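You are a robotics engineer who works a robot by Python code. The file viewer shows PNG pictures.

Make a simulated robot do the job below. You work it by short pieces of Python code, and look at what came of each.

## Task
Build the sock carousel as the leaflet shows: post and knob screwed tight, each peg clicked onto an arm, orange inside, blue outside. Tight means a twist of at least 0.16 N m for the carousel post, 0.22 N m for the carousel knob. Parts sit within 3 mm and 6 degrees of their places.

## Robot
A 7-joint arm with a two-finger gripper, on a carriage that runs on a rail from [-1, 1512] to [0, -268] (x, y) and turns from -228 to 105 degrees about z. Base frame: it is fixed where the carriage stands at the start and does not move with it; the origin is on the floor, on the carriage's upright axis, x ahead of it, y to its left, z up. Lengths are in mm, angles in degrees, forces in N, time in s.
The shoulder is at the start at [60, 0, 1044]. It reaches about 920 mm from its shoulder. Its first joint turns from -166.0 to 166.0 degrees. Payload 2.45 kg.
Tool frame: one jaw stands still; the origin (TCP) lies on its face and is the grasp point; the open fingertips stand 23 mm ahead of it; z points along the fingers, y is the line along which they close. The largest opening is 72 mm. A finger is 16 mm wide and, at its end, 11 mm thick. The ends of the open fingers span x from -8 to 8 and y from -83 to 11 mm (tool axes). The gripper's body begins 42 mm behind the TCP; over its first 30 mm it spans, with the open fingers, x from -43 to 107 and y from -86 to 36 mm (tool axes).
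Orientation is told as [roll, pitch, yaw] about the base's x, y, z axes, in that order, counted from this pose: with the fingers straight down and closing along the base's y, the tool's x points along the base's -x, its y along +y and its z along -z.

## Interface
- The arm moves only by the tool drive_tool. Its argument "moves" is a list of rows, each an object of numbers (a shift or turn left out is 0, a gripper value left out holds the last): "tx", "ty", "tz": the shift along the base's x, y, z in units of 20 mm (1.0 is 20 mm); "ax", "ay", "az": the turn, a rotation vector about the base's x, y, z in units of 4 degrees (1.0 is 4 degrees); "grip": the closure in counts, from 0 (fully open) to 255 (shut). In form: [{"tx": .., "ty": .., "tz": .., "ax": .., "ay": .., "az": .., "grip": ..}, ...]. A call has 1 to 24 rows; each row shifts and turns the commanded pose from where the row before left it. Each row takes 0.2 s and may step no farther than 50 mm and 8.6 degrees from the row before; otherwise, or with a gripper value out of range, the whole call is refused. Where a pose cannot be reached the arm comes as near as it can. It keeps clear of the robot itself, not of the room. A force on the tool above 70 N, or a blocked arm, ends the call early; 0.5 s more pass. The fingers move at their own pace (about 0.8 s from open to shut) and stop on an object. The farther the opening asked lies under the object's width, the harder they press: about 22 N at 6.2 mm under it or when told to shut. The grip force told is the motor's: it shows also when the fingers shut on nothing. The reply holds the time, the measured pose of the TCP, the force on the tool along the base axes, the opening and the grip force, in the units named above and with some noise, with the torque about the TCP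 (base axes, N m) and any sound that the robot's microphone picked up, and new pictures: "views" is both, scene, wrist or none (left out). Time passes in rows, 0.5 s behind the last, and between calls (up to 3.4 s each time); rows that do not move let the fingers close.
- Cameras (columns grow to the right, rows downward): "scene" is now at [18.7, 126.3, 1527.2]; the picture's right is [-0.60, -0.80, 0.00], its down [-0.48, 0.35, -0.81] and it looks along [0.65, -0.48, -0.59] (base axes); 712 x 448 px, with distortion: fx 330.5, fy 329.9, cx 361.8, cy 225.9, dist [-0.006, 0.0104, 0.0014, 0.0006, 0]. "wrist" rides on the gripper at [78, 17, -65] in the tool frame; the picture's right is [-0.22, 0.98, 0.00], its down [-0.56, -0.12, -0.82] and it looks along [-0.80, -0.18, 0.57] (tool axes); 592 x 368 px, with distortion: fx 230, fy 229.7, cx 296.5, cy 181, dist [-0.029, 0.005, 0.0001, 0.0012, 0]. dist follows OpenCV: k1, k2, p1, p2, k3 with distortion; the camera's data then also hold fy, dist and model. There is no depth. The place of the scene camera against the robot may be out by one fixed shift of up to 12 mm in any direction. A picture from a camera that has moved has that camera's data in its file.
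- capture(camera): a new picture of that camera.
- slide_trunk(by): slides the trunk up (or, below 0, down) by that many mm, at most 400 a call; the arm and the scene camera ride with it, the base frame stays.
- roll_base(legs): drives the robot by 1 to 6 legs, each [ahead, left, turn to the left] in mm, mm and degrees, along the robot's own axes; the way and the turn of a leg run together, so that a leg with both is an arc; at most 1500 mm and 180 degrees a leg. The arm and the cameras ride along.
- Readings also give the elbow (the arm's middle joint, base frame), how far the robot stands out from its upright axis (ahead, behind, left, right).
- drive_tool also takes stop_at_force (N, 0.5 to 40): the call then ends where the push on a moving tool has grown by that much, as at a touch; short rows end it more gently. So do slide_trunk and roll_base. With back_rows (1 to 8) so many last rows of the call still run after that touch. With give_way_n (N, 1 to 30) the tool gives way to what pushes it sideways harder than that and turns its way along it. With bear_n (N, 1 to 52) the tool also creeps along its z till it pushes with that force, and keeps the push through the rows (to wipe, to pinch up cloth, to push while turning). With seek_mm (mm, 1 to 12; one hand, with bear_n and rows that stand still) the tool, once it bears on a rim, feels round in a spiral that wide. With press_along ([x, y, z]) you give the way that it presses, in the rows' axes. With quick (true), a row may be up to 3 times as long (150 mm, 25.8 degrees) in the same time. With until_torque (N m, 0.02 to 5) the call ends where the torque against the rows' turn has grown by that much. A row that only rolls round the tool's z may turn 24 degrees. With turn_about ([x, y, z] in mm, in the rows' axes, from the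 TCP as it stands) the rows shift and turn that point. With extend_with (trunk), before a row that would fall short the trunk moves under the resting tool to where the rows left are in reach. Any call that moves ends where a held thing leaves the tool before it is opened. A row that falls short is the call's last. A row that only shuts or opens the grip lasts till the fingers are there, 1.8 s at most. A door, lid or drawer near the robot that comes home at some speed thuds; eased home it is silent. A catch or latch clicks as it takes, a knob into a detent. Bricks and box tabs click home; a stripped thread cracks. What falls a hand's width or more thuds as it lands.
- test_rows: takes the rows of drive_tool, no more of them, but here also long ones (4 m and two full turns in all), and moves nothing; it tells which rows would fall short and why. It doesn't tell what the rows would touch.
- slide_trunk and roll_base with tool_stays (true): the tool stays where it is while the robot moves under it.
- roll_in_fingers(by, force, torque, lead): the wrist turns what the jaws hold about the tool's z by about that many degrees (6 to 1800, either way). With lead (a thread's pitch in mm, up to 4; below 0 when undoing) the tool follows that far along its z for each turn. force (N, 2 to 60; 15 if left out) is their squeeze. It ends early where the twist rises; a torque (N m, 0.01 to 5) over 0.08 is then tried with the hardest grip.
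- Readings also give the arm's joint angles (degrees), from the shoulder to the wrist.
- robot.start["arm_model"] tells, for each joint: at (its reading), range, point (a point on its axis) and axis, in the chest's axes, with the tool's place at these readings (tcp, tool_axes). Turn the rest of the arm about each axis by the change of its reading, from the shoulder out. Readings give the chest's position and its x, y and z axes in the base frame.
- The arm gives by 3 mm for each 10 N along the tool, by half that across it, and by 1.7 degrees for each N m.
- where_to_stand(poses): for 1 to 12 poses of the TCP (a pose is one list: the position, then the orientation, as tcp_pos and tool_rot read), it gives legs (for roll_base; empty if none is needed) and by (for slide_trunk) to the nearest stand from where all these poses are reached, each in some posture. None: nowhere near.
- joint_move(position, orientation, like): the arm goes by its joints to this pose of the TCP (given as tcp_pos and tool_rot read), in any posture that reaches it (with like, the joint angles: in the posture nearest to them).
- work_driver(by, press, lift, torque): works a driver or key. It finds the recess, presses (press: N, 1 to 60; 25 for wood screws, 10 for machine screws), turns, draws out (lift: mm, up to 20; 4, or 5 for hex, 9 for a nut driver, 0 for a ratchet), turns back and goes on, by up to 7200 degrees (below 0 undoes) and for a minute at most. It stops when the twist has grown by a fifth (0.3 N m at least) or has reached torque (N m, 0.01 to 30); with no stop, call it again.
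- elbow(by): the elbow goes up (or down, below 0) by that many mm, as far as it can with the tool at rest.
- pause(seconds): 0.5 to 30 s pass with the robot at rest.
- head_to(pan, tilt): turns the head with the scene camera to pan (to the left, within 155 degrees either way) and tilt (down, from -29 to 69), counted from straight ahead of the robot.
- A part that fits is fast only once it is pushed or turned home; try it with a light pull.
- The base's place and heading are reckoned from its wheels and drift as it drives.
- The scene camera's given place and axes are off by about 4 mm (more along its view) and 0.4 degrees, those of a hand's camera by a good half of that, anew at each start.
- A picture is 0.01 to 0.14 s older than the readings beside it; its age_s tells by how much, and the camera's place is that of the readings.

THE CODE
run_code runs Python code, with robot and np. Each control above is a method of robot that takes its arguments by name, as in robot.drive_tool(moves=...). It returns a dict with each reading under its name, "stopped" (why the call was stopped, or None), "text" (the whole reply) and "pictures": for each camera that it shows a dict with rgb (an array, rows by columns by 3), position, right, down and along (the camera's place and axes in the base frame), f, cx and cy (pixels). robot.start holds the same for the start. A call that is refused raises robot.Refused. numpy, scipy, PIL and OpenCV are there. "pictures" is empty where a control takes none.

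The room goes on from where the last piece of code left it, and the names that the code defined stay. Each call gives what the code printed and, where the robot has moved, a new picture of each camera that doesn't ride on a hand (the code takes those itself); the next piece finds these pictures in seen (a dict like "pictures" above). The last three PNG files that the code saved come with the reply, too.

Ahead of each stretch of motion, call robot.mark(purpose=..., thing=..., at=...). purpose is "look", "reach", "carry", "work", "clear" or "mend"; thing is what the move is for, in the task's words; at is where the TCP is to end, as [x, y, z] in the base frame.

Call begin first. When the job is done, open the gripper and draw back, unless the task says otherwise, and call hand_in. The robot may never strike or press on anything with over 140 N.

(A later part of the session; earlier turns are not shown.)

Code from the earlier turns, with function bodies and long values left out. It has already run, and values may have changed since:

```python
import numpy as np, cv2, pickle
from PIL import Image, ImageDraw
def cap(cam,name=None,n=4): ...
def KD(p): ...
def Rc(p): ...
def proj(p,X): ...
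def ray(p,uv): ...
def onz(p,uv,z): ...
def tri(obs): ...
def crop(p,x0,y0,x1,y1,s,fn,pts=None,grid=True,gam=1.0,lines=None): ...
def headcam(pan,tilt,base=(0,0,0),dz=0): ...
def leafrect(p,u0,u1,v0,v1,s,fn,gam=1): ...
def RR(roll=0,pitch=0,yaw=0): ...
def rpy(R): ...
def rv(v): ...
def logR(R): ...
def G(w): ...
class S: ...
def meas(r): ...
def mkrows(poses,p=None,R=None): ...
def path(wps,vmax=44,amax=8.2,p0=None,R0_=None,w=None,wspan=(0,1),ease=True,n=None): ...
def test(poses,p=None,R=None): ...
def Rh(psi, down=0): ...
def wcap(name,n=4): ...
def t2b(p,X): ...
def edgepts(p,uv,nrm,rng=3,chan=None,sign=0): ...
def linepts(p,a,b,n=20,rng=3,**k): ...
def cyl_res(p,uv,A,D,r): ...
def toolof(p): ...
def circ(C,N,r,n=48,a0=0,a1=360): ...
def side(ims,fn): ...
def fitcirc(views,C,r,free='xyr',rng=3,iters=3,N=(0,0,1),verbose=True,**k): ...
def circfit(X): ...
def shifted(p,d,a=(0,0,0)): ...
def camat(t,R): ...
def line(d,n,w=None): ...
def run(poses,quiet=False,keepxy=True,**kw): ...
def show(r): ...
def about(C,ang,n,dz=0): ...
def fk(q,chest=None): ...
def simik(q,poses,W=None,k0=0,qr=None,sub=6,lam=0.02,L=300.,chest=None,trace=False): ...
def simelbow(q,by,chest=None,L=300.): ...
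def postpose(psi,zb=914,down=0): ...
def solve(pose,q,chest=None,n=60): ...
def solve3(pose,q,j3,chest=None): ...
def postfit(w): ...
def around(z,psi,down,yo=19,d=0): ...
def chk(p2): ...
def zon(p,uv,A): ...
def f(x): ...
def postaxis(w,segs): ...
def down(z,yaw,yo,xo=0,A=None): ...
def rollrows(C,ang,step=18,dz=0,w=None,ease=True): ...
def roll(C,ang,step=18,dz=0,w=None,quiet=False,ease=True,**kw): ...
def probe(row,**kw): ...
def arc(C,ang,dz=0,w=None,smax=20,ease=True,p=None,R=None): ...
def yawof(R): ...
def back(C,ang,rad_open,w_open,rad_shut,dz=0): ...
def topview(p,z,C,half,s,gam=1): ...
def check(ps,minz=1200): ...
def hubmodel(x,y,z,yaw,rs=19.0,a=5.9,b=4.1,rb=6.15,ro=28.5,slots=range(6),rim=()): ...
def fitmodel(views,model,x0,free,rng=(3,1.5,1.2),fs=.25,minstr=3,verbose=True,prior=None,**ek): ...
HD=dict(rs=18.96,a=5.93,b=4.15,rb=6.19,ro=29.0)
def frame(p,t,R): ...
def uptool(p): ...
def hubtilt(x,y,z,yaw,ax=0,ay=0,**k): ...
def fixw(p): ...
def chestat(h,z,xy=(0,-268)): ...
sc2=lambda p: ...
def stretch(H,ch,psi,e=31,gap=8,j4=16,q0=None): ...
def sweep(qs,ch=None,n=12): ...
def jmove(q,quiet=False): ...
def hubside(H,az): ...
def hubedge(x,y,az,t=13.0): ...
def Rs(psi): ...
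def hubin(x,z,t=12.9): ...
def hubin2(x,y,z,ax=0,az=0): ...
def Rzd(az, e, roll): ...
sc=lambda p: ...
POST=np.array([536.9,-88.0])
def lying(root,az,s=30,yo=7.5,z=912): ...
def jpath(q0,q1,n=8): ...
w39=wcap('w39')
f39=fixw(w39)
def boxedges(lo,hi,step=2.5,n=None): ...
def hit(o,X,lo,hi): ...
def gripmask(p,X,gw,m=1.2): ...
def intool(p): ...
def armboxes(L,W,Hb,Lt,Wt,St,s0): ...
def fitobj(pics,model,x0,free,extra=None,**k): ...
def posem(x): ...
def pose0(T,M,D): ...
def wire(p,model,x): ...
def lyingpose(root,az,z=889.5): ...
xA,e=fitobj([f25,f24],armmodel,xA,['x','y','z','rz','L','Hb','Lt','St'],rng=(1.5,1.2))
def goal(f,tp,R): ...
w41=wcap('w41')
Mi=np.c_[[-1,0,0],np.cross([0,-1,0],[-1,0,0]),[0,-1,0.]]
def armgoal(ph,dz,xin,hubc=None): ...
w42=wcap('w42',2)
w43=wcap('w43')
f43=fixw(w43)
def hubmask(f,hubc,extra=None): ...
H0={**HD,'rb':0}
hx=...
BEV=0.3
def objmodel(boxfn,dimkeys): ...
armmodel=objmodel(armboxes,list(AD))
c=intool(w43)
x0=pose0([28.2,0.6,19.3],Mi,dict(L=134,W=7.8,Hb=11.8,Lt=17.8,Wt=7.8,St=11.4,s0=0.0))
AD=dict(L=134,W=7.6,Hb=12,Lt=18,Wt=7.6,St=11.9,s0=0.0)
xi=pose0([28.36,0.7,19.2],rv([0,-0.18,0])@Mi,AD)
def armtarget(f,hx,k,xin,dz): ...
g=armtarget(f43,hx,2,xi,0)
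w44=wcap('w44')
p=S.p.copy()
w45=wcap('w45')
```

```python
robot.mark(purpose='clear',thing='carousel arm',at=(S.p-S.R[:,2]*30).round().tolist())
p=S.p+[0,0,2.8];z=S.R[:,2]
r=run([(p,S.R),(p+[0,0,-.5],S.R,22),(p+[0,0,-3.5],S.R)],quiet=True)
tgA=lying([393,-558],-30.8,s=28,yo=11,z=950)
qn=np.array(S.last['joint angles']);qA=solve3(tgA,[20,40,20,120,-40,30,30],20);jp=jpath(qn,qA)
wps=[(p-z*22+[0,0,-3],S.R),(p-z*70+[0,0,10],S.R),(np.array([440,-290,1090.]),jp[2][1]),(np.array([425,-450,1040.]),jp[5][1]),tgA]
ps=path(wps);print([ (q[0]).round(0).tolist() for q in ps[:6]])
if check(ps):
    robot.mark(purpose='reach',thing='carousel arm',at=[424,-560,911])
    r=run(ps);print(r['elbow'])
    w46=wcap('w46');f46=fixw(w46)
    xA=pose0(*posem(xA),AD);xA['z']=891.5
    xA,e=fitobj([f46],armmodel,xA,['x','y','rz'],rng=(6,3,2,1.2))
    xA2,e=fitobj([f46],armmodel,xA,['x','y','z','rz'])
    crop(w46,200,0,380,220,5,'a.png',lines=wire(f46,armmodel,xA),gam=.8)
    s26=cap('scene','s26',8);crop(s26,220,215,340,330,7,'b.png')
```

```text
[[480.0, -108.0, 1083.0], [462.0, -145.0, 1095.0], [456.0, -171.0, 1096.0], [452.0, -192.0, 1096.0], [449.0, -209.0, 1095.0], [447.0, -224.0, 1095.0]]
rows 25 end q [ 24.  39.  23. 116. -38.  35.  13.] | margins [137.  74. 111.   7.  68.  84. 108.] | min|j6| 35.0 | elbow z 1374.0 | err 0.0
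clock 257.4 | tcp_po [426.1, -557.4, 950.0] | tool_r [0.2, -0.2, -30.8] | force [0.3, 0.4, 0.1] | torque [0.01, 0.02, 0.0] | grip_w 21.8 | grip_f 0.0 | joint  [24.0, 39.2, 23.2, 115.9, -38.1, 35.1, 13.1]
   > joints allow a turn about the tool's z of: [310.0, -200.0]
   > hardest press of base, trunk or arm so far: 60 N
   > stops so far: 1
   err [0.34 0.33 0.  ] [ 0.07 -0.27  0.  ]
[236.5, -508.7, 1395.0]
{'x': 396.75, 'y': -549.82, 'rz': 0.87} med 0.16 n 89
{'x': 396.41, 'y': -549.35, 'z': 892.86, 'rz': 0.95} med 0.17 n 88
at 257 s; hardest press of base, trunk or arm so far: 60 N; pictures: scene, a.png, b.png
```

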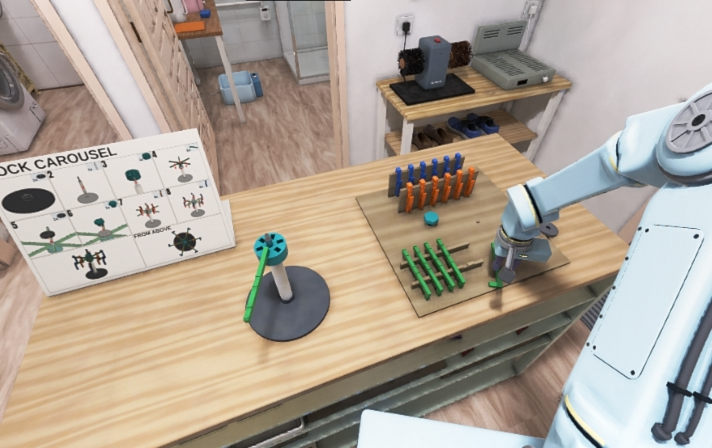

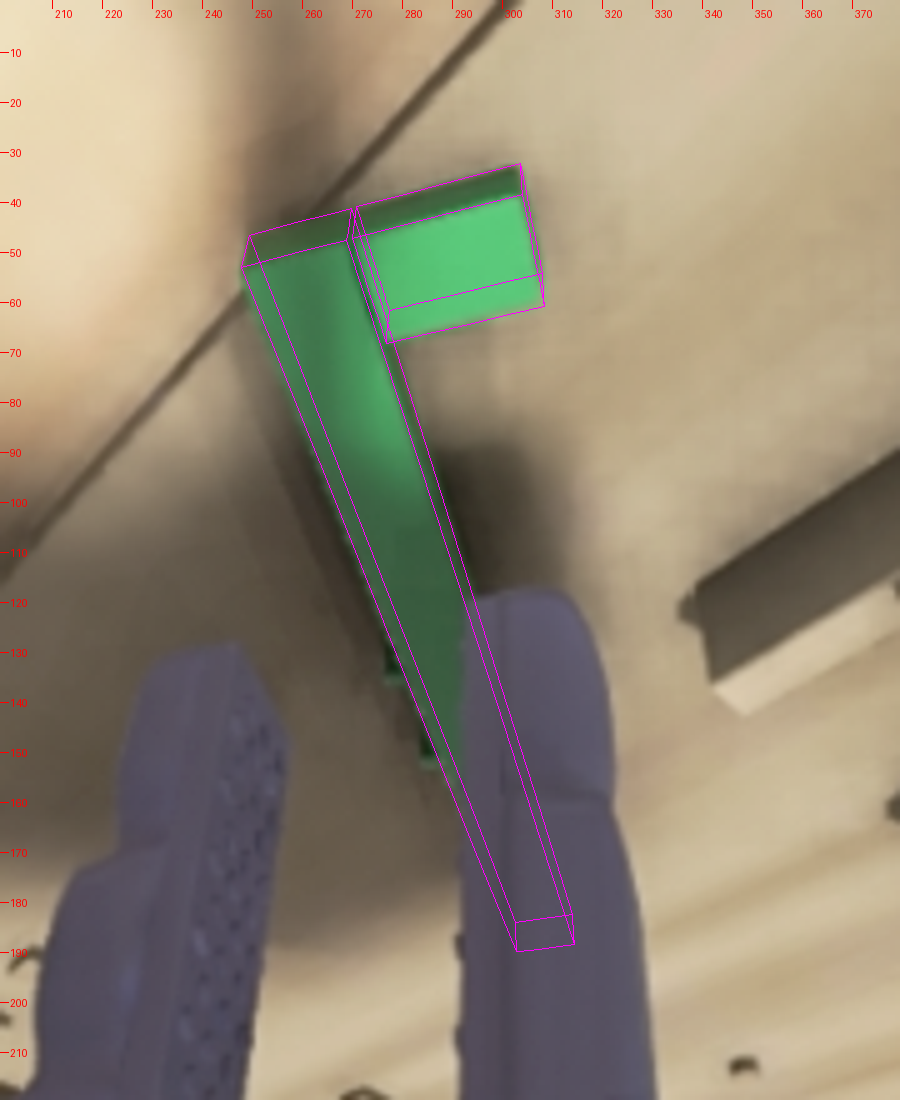

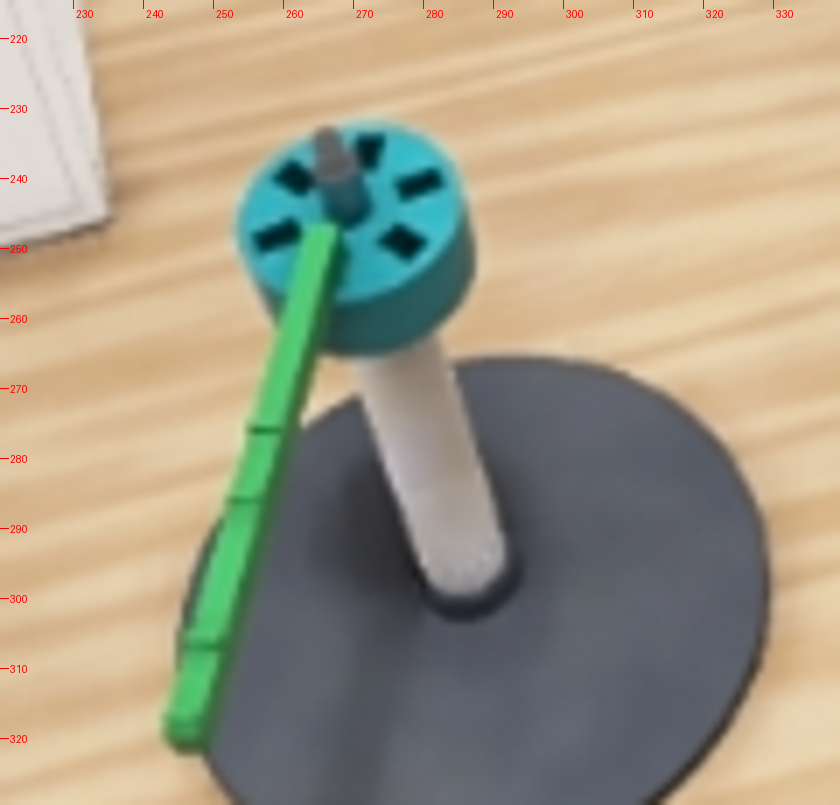

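```python
def scenehub(s,yaw0,slots):
    q=sc(s);hx,e=fitmodel([(q,dict(slots=slots,rim=np.arange(-60,60,8)),None)],hubtilt,dict(x=535.3,y=-89.3,z=1084.5,yaw=yaw0,ax=0,ay=0,**H0),['x','y','yaw'],rng=(2,1.2,1));return hx
hs=scenehub(s26,35,[1,3,4]);
T_,M=posem(xA);az=np.degrees(np.arctan2(M[1,0],M[0,0]));Rg=RR(0,0,az)
tp=T_+M@[28.5,0,-0.7];tp[2]=912.6
g=goal(f46,tp,Rg);print(g[0],f46['t']-S.p)
r=run(path([(g[0]+Rg[:,1]*1.5+[0,0,14],g[1]),(g[0]+Rg[:,1]*.8+[0,0,2],g[1])],vmax=20),quiet=True)
r=run([(g[0]+Rg[:,1]*.8+[0,0,-1.5*i],g[1]) for i in range(0,4)],stop_at_force=3)
p=S.p-S.R[:,1]*1.0
r=run([(p,S.R,15),(p,S.R,0)])
w47=wcap('w47');xi,e=fitobj([intool(w47)],armmodel,pose0([28.4,0.7,19.2],Mi,AD),['x','y','z'],rng=(4,2,1.2))
tg=armgoal(hs['yaw']+180,50,xi,hubc=np.array([537.3,-88.2]))
qn=np.array(S.last['joint angles']);qG=solve3(tg,[-15,50,25,92,12,121,92],25);print(qG)
jp=jpath(qn,qG)
wps=[(S.p+[0,0,45],S.R),(np.array([440,-480,1080.]),jp[1][1]),(np.array([475,-360,1150.]),jp[3][1]),(np.array([505,-220,1175.]),jp[5][1]),tg]
ps=path(wps,vmax=40);ok=check(ps);Ti,Mi_=posem(xi)
print([ (q[0]+q[1]@(Ti+Mi_@[134,0,0])).round(0).tolist() for q in ps[::3]])
```

```text
{'x': 534.89, 'y': -89.02, 'yaw': 36.43} med 0.08 n 63
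[ 422.14 -561.33  913.31] [-0.34 -2.1  -0.71]
clock 259.7 | tcp_po [423.4, -562.0, 912.5] | tool_r [-0.3, -0.1, -30.0] | force [-0.4, -0.4, -0.1] | torque [0.0, -0.01, -0.01] | grip_w 21.8 | grip_f 0.0 | joint  [21.2, 43.3, 19.1, 116.3, -39.9, 29.2, 16.6]
   > joints allow a turn about the tool's z of: [310.0, -210.0]
   > hardest press of base, trunk or arm so far: 60 N
   > stops so far: 1
   > stopped in row 4: the force on the tool changed by as much as was asked; the commanded pose now lies on the row's line, as far along as the tool got
   err [ 0.86 -1.36  0.  ] [-0.12 -0.   -0.15]
clock 260.3 | tcp_po [423.1, -560.3, 912.2] | tool_r [-0.3, -0.1, -30.0] | force [-0.1, -0.2, 0.8] | torque [-0.02, 0.0, 0.01] | grip_w 10.8 | grip_f 21.8 | joint  [21.3, 43.3, 19.1, 116.3, -39.9, 29.3, 16.4]
   > joints allow a turn about the tool's z of: [310.0, -210.0]
   > hardest press of base, trunk or arm so far: 60 N
   > stops so far: 1
   err [ 1.06  1.2  -0.3 ] [-0.12 -0.   -0.15]
{'x': 29.38, 'y': 0.89, 'z': 18.51} med 0.19 n 63
[-15.14  49.69  25.    90.91  10.17 124.    91.4 ]
rows 20 end q [-19.  49.  19.  91.  10. 129.  86.] | margins [139.  69. 122.  31. 125.  35.  86.] | min|j6| 32.0 | elbow z 1343.0 | err 0.0
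[[513.0, -613.0, 914.0], [498.0, -604.0, 993.0], [476.0, -550.0, 1043.0], [458.0, -466.0, 1082.0], [442.0, -357.0, 1110.0], [427.0, -255.0, 1135.0], [420.0, -185.0, 1137.0]]
at 260 s; hardest press of base, trunk or arm so far: 60 N; pictures: scene
```

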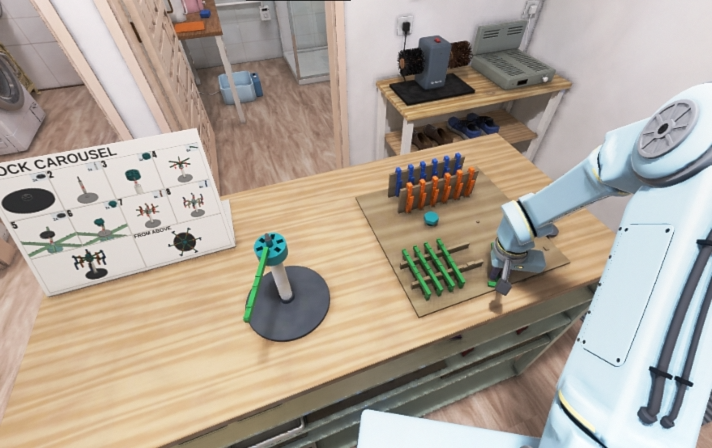

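```python
robot.mark(purpose='carry',thing='carousel arm',at=(tg[0]-[0,0,50]).round().tolist())
r=run(ps);print(r['elbow'])
w48=wcap('w48');f48=fixw(w48);s27=cap('scene','s27',8);q27=sc(s27)
def notgreen(f):
    im=f['rgb'].astype(float);g=(im[...,1]-im[...,2])/(im[...,1]+10);m=cv2.dilate((g>0.22).astype(np.uint8),np.ones((5,5)))
    return lambda uv,X: m[np.clip(uv[:,1].round().astype(int),0,m.shape[0]-1),np.clip(uv[:,0].round().astype(int),0,m.shape[1]-1)]==0
hx,e=fitmodel([(f48,dict(rim=np.arange(0,360,6)),hubmask(f48,POST,notgreen(f48)))],hubtilt,dict(x=537.3,y=-88.2,z=1085.7,yaw=hs['yaw'],ax=0,ay=0,**H0),['x','y','z','yaw'],rng=(7,3,1.5,1.2))
xi,ea=fitobj([intool(w48)],armmodel,xi,['x','y','z'])
Ti,Mi_=posem(xi);xa=pose0(f48['t']+f48['R']@Ti,f48['R']@Mi_,AD)
xs,_=fitobj([q27],armmodel,xa,['x','y','rz'],extra=lambda p,uv,Y:(Y[:,0]>42)|((Y[:,0]<12)&(Y[:,2]>11)),rng=(3,2,1.2))
print(posem(xa)[0])
crop(w48,240,0,460,200,6,'a.png',pts=np.vstack([proj(f48,hubtilt(**hx,rim=np.arange(0,360,6))[0])]),lines=wire(f48,armmodel,xa))
crop(s27,220,190,350,330,7,'b.png',lines=wire(q27,armmodel,xs))
```

```text
clock 264.8 | tcp_po [515.2, -128.4, 1135.3] | tool_r [-89.8, -0.3, -143.1] | force [-1.4, -0.4, 0.3] | torque [-0.05, -0.05, 0.01] | grip_w 10.8 | grip_f 21.8 | joint  [-19.2, 48.9, 18.6, 90.0, 8.8, 129.7, 86.1]
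   > joints allow a turn about the tool's z of: [120.0, -360.0]
   > hardest press of base, trunk or arm so far: 60 N
   > stops so far: 1
   err [ 1.13 -0.04 -0.09] [-0.34  0.12  0.47]
[377.7, -339.1, 1341.5]
{'x': 533.48, 'y': -87.44, 'z': 1085.53, 'yaw': 38.56} med 0.27 n 71
{'x': 28.67, 'y': 0.79, 'z': 19.36} med 0.16 n 63
{'x': 523.76, 'y': -96.49, 'rz': -0.2} med 0.16 n 83
[ 528.37  -96.66 1133.68]
at 265 s; hardest press of base, trunk or arm so far: 60 N; pictures: scene, a.png, b.png
```

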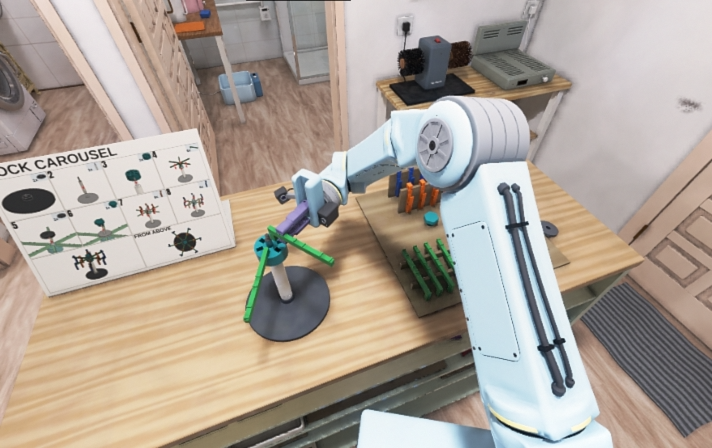

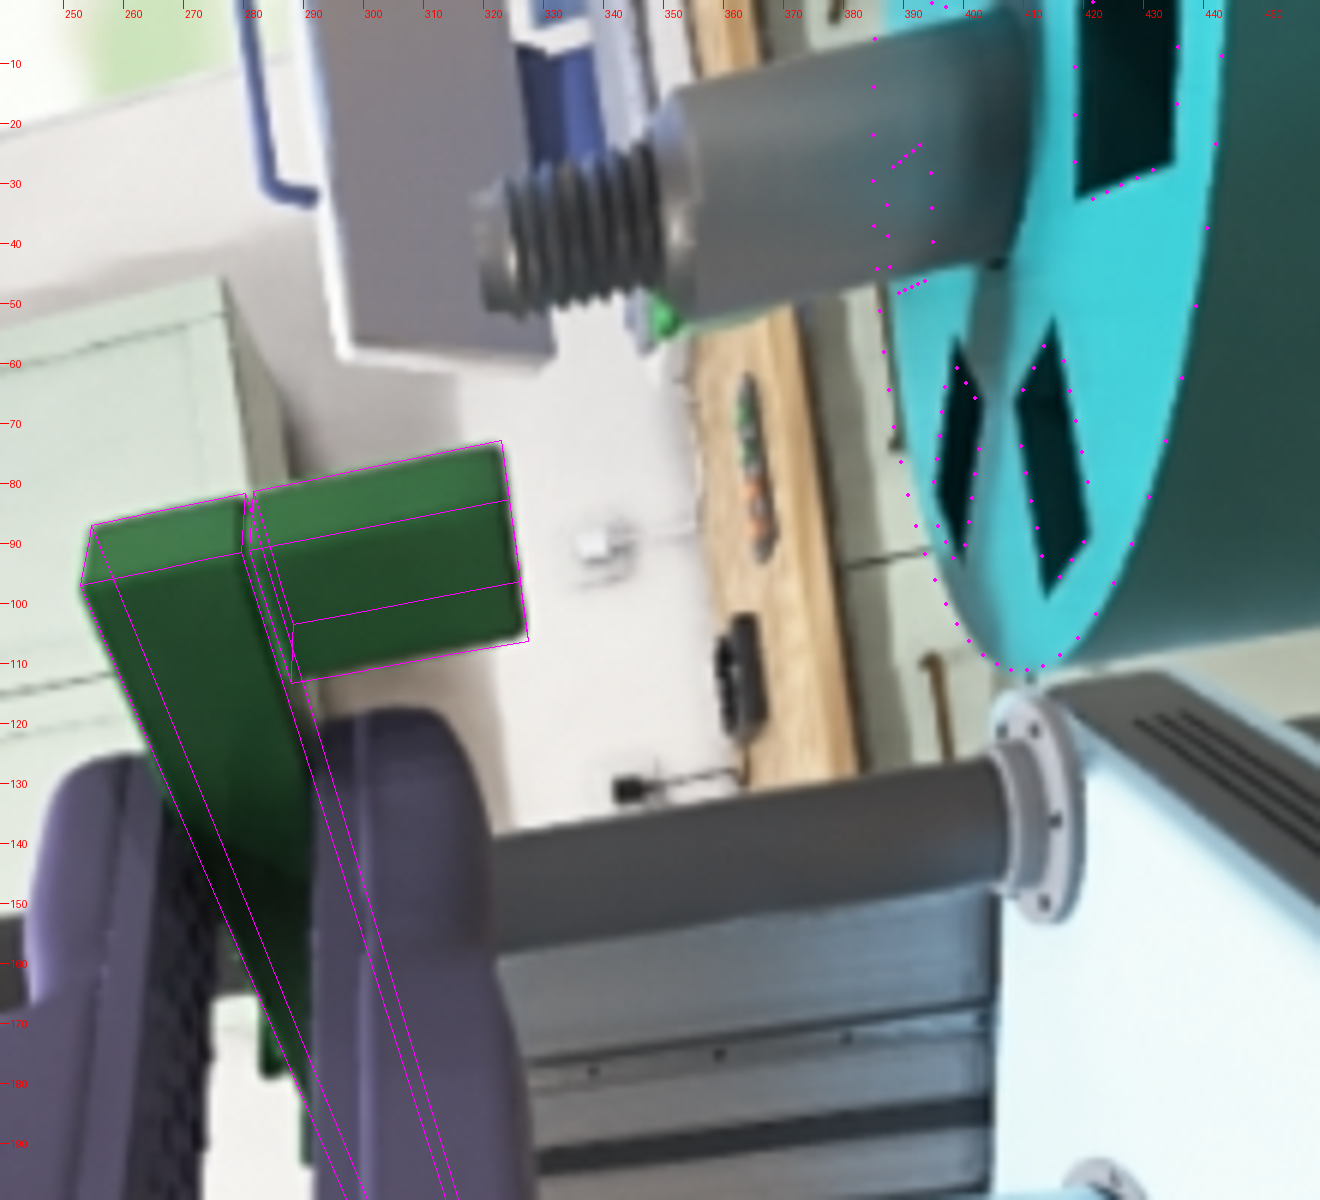

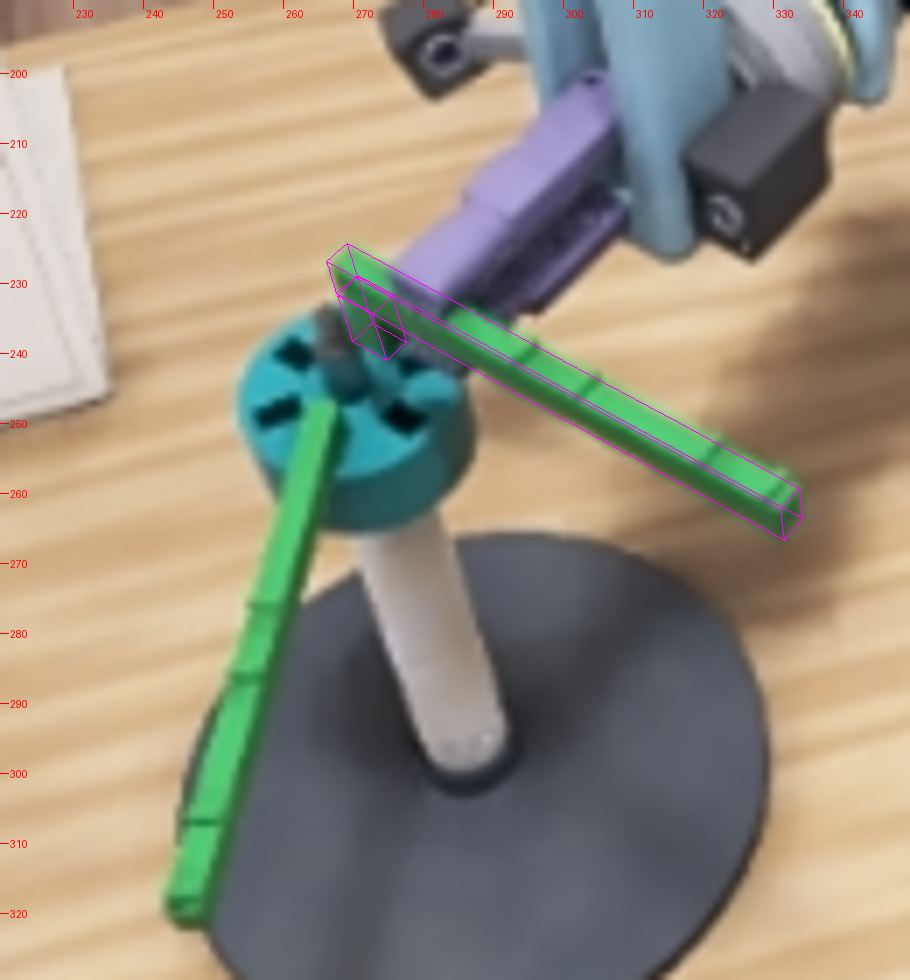

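```python
hx2,e=fitmodel([(f48,dict(rim=np.arange(0,360,6)),hubmask(f48,POST,notgreen(f48)))],hubtilt,hx,['x','y','z','yaw','ax','ay'],rng=(3,2,1.5,1.2))
hs2,e=fitmodel([(sc(s26),dict(slots=[1,3,4,0],rim=np.arange(-100,100,8)),None)],hubtilt,{**hs,'ax':hx2['ax'],'ay':hx2['ay']},['x','y','yaw'],rng=(1.5,1.2,1))
xb=pose0([535.3+13*np.cos(np.radians(156.4)),-89.3+13*np.sin(np.radians(156.4)),1084.5],rv([0,0,156.4]),AD)
print('rel wrist',posem(xa)[0]-[hx2['x'],hx2['y'],hx2['z']],' rel scene',posem(xs)[0]+[1.1*(hx2['z']-1084.5),0,0]-[hs2['x'],hs2['y'],hx2['z']])
crop(w48,370,0,460,120,8,'a.png',pts=np.vstack([proj(f48,hubtilt(**hx2,rim=np.arange(0,360,6))[0])]))
```

```text
{'x': 538.37, 'y': -88.71, 'z': 1086.77, 'yaw': 35.61, 'ax': -0.75, 'ay': -1.56} med 0.07 n 69
{'x': 534.89, 'y': -89.06, 'yaw': 36.17} med 0.1 n 89
rel wrist [-10.    -7.95  46.9 ]  rel scene [-8.62 -7.43 46.9 ]
at 265 s; hardest press of base, trunk or arm so far: 60 N; pictures: a.png
```

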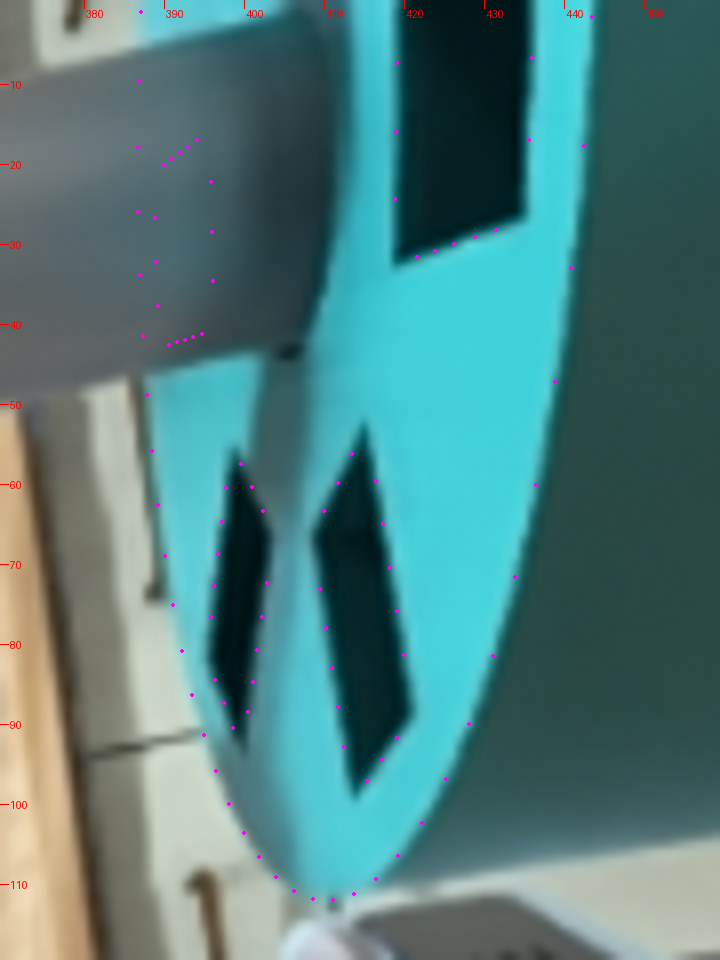

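```python
hx3={**hx2,'x':hx2['x']-0.4,'yaw':35.8}
g=armtarget(f48,hx3,3,xi,-0.3);print(g[0]-S.p,logR(g[1]@S.R.T))
r=run(path([(g[0]+[0,0,32],g[1]),(g[0]+[0,0,22],g[1])],vmax=15),quiet=True)
robot.mark(purpose='work',thing='carousel arm',at=g[0].round().tolist())
r=run([(g[0]+[0,0,22-2*i],g[1]) for i in range(1,14)],stop_at_force=5);print('depth left',S.p[2]-g[0][2])
w49=wcap('w49');crop(w49,220,0,420,200,4,'a.png')
```

```text
[ -1.48   0.53 -47.45] [ 0.39 -0.15 -0.94]
clock 269.1 | tcp_po [514.5, -127.5, 1085.0] | tool_r [-90.2, 0.3, -144.2] | force [1.2, -0.2, 1.3] | torque [0.03, -0.04, 0.04] | grip_w 10.8 | grip_f 22.1 | joint  [-20.0, 53.2, 16.8, 91.3, 10.8, 125.4, 83.2]
   > joints allow a turn about the tool's z of: [130.0, -350.0]
   > hardest press of base, trunk or arm so far: 60 N
   > stops so far: 1
   > stopped in row 13: the force on the tool changed by as much as was asked; the commanded pose now lies on the row's line, as far along as the tool got
   err [1.91 0.33 0.  ] [-0.05  0.02  0.31]
depth left -2.934681667400355
at 269 s; hardest press of base, trunk or arm so far: 60 N; pictures: scene, a.png
```

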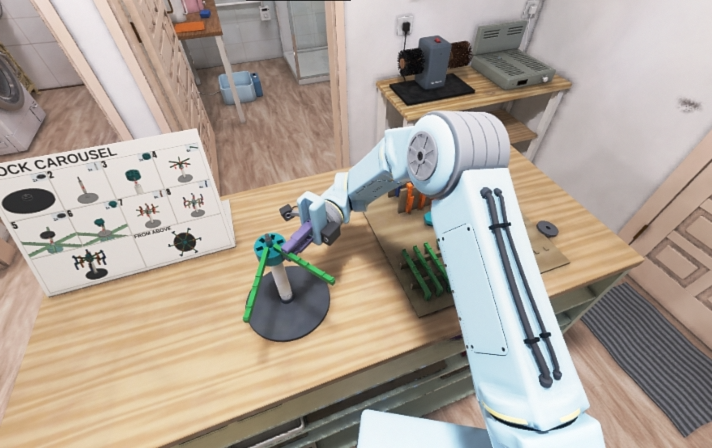

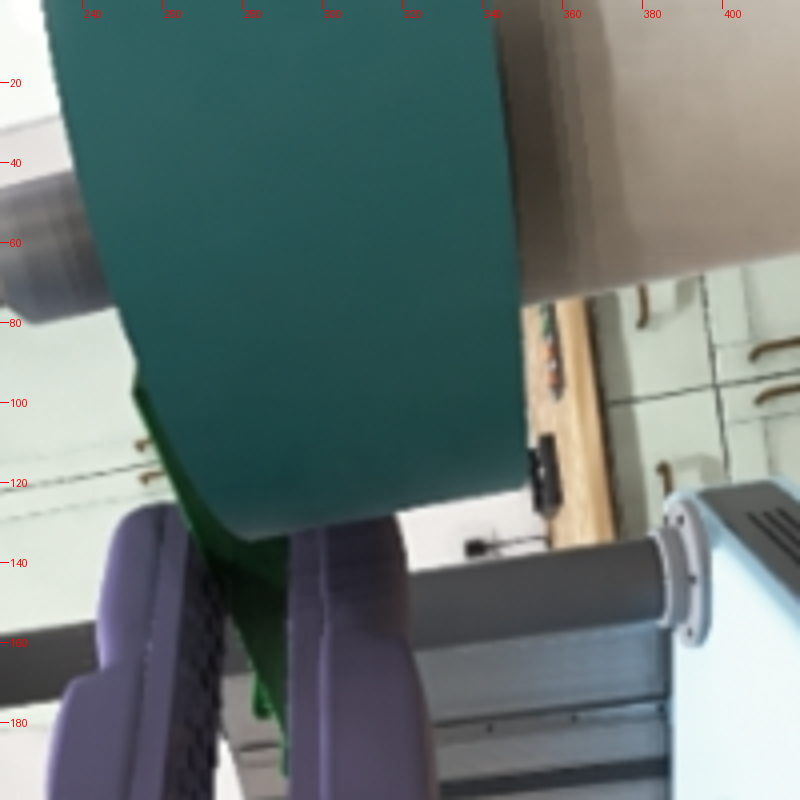

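```python
RA={}
for k,(y0,az) in {3:(-471,0),2:(-441,0),1:(-411,0),0:(-381,0)}.items():
    x0=pose0([422,y0,908.5],rv([0,0,az]),AD)
    x,e=fitobj([sc(s26)],armmodel,x0,['x','y','rz'],rng=(3,2,1.2),chan=[-.5,1,-.5],minstr=2)
    if k>0: x,e=fitobj([f39],armmodel,x,['x','y','z','rz'],rng=(8,4,2,1.2),chan=[-.5,1,-.5],minstr=2)
    RA[k]=x
crop(w39,330,0,592,210,5,'a.png',lines=sum([wire(f39,armmodel,RA[k]) for k in (1,2,3)],[]))
crop(s26,390,230,480,310,10,'b.png',lines=sum([wire(sc(s26),armmodel,RA[k]) for k in RA],[]))
```

```text
{'x': 421.06, 'y': -469.39, 'rz': -3.79} med 0.22 n 142
{'x': 418.94, 'y': -467.58, 'z': 912.68, 'rz': -3.77} med 0.15 n 140
{'x': 423.03, 'y': -443.27, 'rz': 0.09} med 0.23 n 143
{'x': 420.52, 'y': -442.61, 'z': 911.82, 'rz': 0.11} med 0.18 n 143
{'x': 423.22, 'y': -413.43, 'rz': 0.16} med 0.21 n 143
{'x': 439.9, 'y': -409.09, 'z': 894.99, 'rz': 0.1} med 0.11 n 103
{'x': 423.0, 'y': -383.38, 'rz': 0.16} med 0.16 n 142
at 269 s; hardest press of base, trunk or arm so far: 60 N; pictures: a.png, b.png
```

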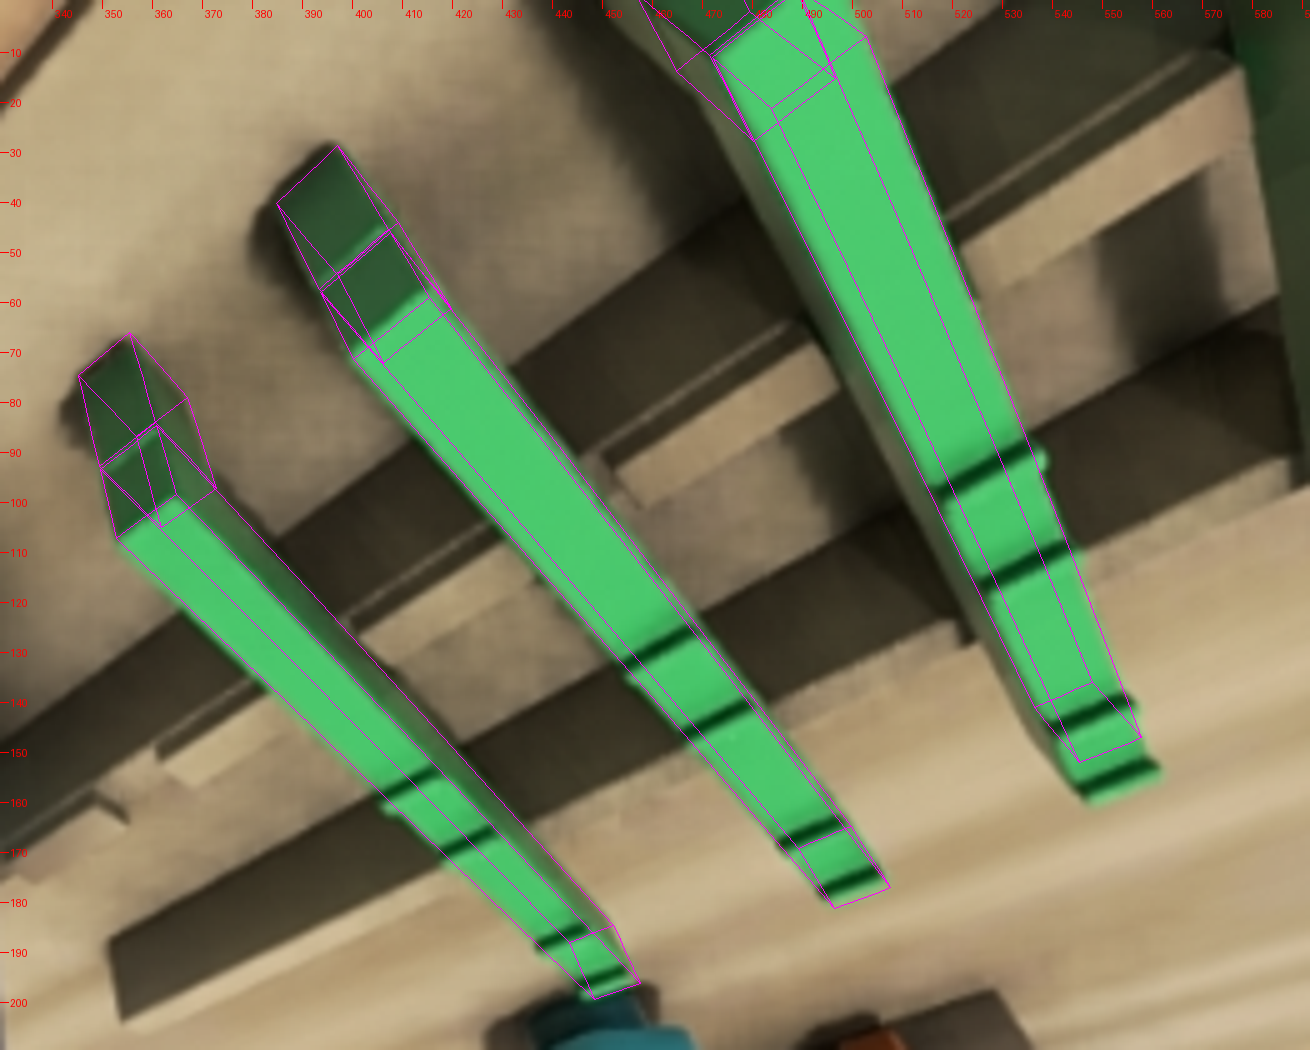

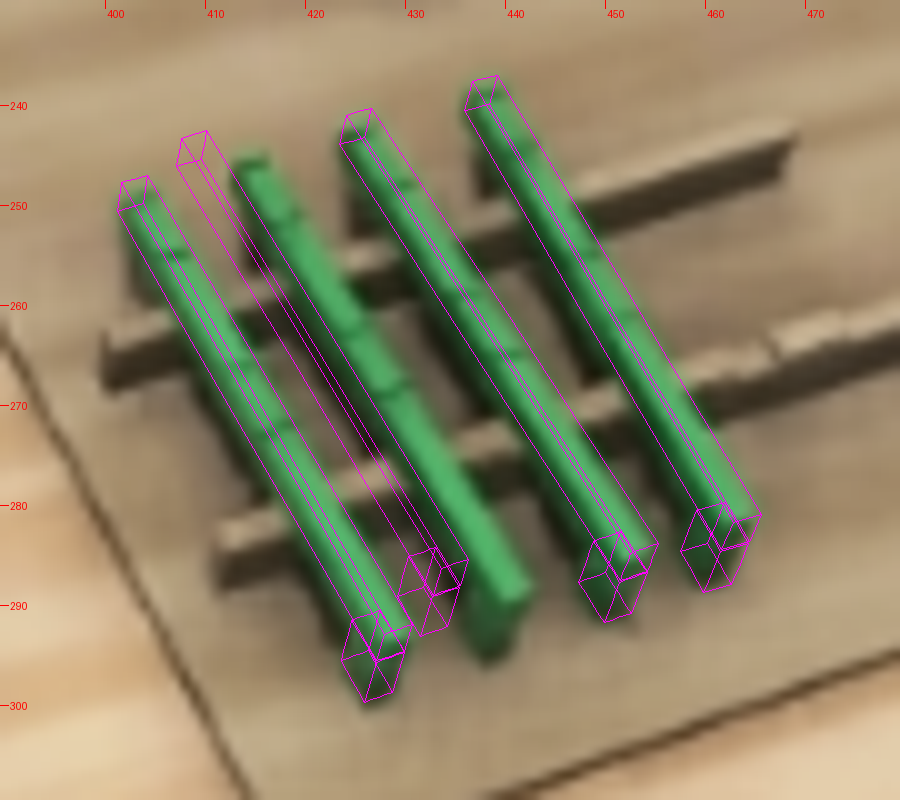

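```python
RA={3:pose0([419.8,-468.2,911.5],rv([0,0,-3.8]),AD),2:pose0([421,-442.7,911.3],np.eye(3),AD),1:pose0([421,-412.8,911.3],np.eye(3),AD),0:pose0([421,-382.8,911.3],np.eye(3),AD)}
def overarm(x,z,yo):
    T_,M=posem(x);az=np.degrees(np.arctan2(M[1,0],M[0,0]));p=T_+M@[28,yo,0];p[2]=z;return (p,RR(0,0,az))
robot.mark(purpose='clear',thing='carousel arm',at=(S.p-S.R[:,2]*30).round().tolist())
p=S.p+[0,0,0.5];z=S.R[:,2]
r=run([(p,S.R,22),(p+[0,0,-3],S.R)],quiet=True)
tgA=overarm(RA[3],962,7)
qn=np.array(S.last['joint angles']);qA=solve3(tgA,[20,40,20,120,-40,30,30],20);jp=jpath(qn,qA)
wps=[(p-z*22+[0,0,-3],S.R),(p-z*70+[0,0,12],S.R),(np.array([540,-290,1090.]),jp[2][1]),(np.array([480,-410,1040.]),jp[5][1]),tgA]
ps=path(wps,w=18,wspan=(.4,.8));print([ (q[0]).round(0).tolist() for q in ps[:6]])
GK=dict(chan=[-.5,1,-.5],minstr=2)
def lookarm(k,name):
    w=wcap(name);f=fixw(w)
    x,e=fitobj([f],armmodel,RA[k],['x','y','rz'],rng=(6,3,2,1.2),**GK)
    x,e=fitobj([f],armmodel,x,['x','y','z','rz'],rng=(1.5,1.2),prior={'z':(911.5,1.0)},**GK)
    crop(w,200,0,420,220,5,'a.png',lines=wire(f,armmodel,x),gam=.8);return f,x
if check(ps):
    robot.mark(purpose='reach',thing='carousel arm',at=overarm(RA[3],933,4.5)[0].round().tolist())
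    r=run(ps);print(r['elbow'])
    f,x=lookarm(3,'w50')
```

```text
[[525.0, -145.0, 1082.0], [550.0, -177.0, 1095.0], [553.0, -201.0, 1097.0], [552.0, -218.0, 1097.0], [551.0, -232.0, 1096.0], [549.0, -245.0, 1095.0]]
rows 23 end q [ 23.  40.  39. 121. -55.  40.  12.] | margins [141.  61. 106.  26. 109.  29.  88.] | min|j6| 40.0 | elbow z 1294.0 | err 0.0
clock 275.1 | tcp_po [448.6, -463.9, 960.9] | tool_r [0.2, -0.2, -3.6] | force [0.0, -0.1, 0.6] | torque [0.01, 0.01, 0.02] | grip_w 18.0 | grip_f 0.2 | joint  [23.5, 39.6, 38.3, 121.0, -54.5, 39.5, 11.5]
   > joints allow a turn about the tool's z of: [330.0, -190.0]
   > hardest press of base, trunk or arm so far: 60 N
   > stops so far: 1
   err [ 0.4  -0.83 -1.1 ] [ 0.19 -0.21  0.2 ]
[244.5, -504.6, 1396.4]
{'x': 422.33, 'y': -468.16, 'rz': 0.17} med 0.15 n 65
{'x': 421.78, 'y': -467.84, 'z': 912.78, 'rz': 0.25} med 0.14 n 66
at 275 s; hardest press of base, trunk or arm so far: 60 N; pictures: scene, a.png
```

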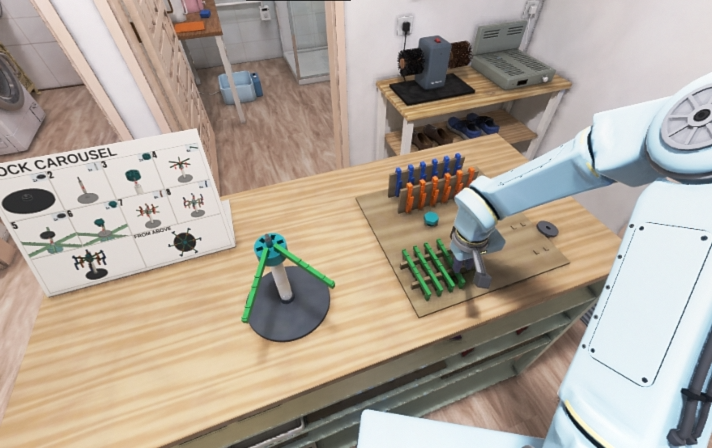

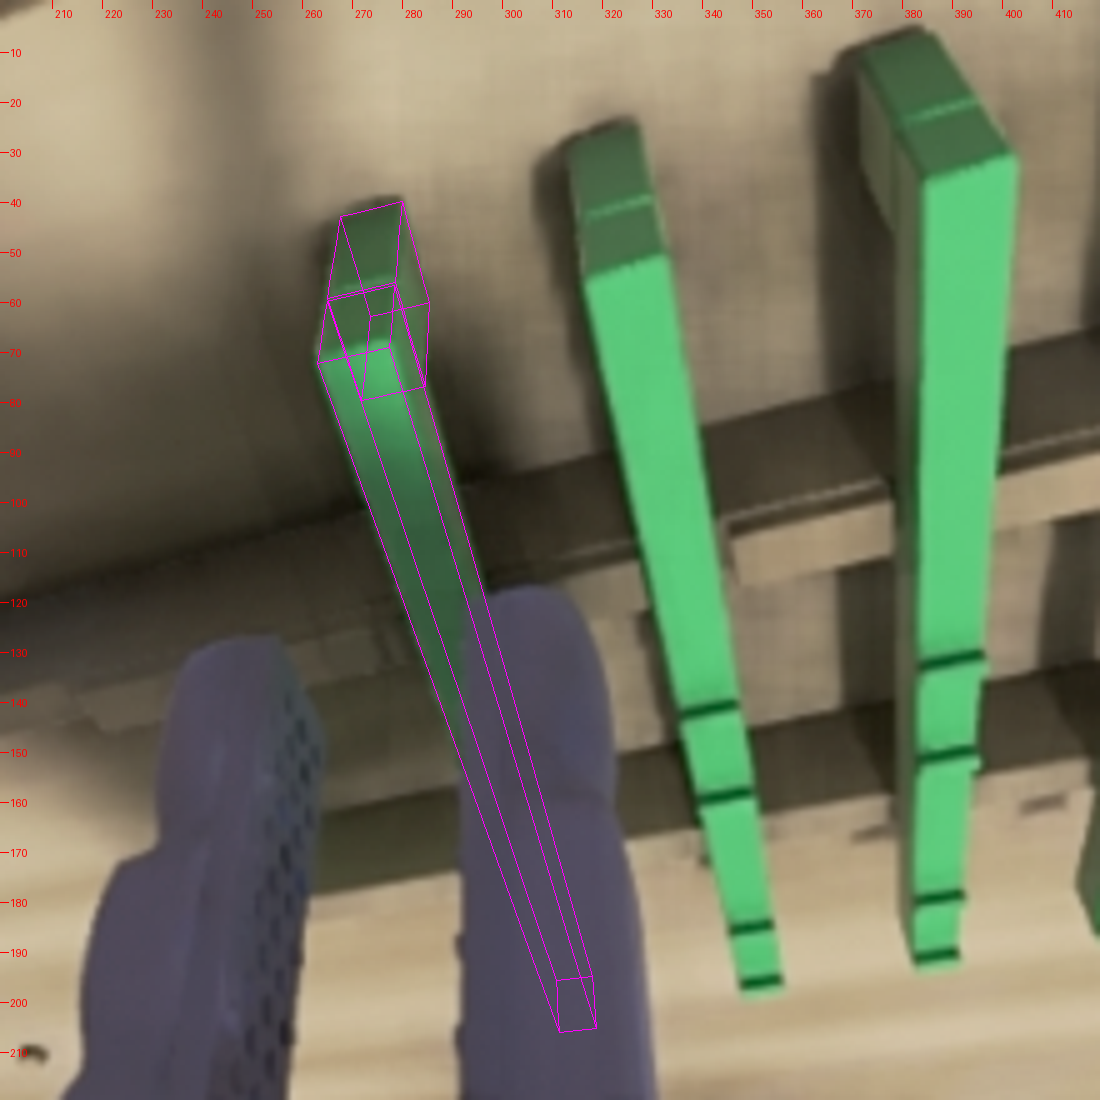

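```python
import inspect
print(x, S.p, rpy(S.R), S.w, GK, AD, HD, H0, RA)
```

```text
{'x': np.float64(421.7821605456198), 'y': np.float64(-467.83790151694467), 'z': np.float64(912.7760146894292), 'rx': 0, 'ry': 0, 'rz': np.float64(0.24750241025659975), 'Rb': array([[ 1.  ,  0.07,  0.  ],
       [-0.07,  1.  , -0.  ],
       [-0.  ,  0.  ,  1.  ]]), 'L': 134, 'W': 7.6, 'Hb': 12, 'Lt': 18, 'Wt': 7.6, 'St': 11.9, 's0': 0.0} [ 448.2  -463.07  962.  ] [ 0.   0.  -3.8] 18.0 {'chan': [-0.5, 1, -0.5], 'minstr': 2} {'L': 134, 'W': 7.6, 'Hb': 12, 'Lt': 18, 'Wt': 7.6, 'St': 11.9, 's0': 0.0} {'rs': 18.96, 'a': 5.93, 'b': 4.15, 'rb': 6.19, 'ro': 29.0} {'rs': 18.96, 'a': 5.93, 'b': 4.15, 'rb': 0, 'ro': 29.0} {3: {'x': 419.8, 'y': -468.2, 'z': 911.5, 'rx': 0, 'ry': 0, 'rz': 0, 'Rb': array([[ 1.  ,  0.07,  0.  ],
       [-0.07,  1.  , -0.  ],
       [-0.  ,  0.  ,  1.  ]]), 'L': 134, 'W': 7.6, 'Hb': 12, 'Lt': 18, 'Wt': 7.6, 'St': 11.9, 's0': 0.0}, 2: {'x': 421, 'y': -442.7, 'z': 911.3, 'rx': 0, 'ry': 0, 'rz': 0, 'Rb': array([[1., 0., 0.],
       [0., 1., 0.],
       [0., 0., 1.]]), 'L': 134, 'W': 7.6, 'Hb': 12, 'Lt': 18, 'Wt': 7.6, 'St': 11.9, 's0': 0.0}, 1: {'x': 421, 'y': -412.8, 'z': 911.3, 'rx': 0, 'ry': 0, 'rz': 0, 'Rb': array([[1., 0., 0.],
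       [0., 1., 0.],
       [0., 0., 1.]]), 'L': 134, 'W': 7.6, 'Hb': 12, 'Lt': 18, 'Wt': 7.6, 'St': 11.9, 's0': 0.0}, 0: {'x': 421, 'y': -382.8, 'z': 911.3, 'rx': 0, 'ry': 0, 'rz': 0, 'Rb': array([[1., 0., 0.],
       [0., 1., 0.],
       [0., 0., 1.]]), 'L': 134, 'W': 7.6, 'Hb': 12, 'Lt': 18, 'Wt': 7.6, 'St': 11.9, 's0': 0.0}}
at 275 s; hardest press of base, trunk or arm so far: 60 N; pictures: none, as the robot has not moved
```

```python
s=cap('scene','s_c2');Image.fromarray(s['rgb']).resize((1424,896),Image.BICUBIC).save('a.png')
w=wcap('w_c2');Image.fromarray(w['rgb']).resize((1184,736),Image.BICUBIC).save('b.png')
```

```text
at 275 s; hardest press of base, trunk or arm so far: 60 N; pictures: a.png, b.png
```

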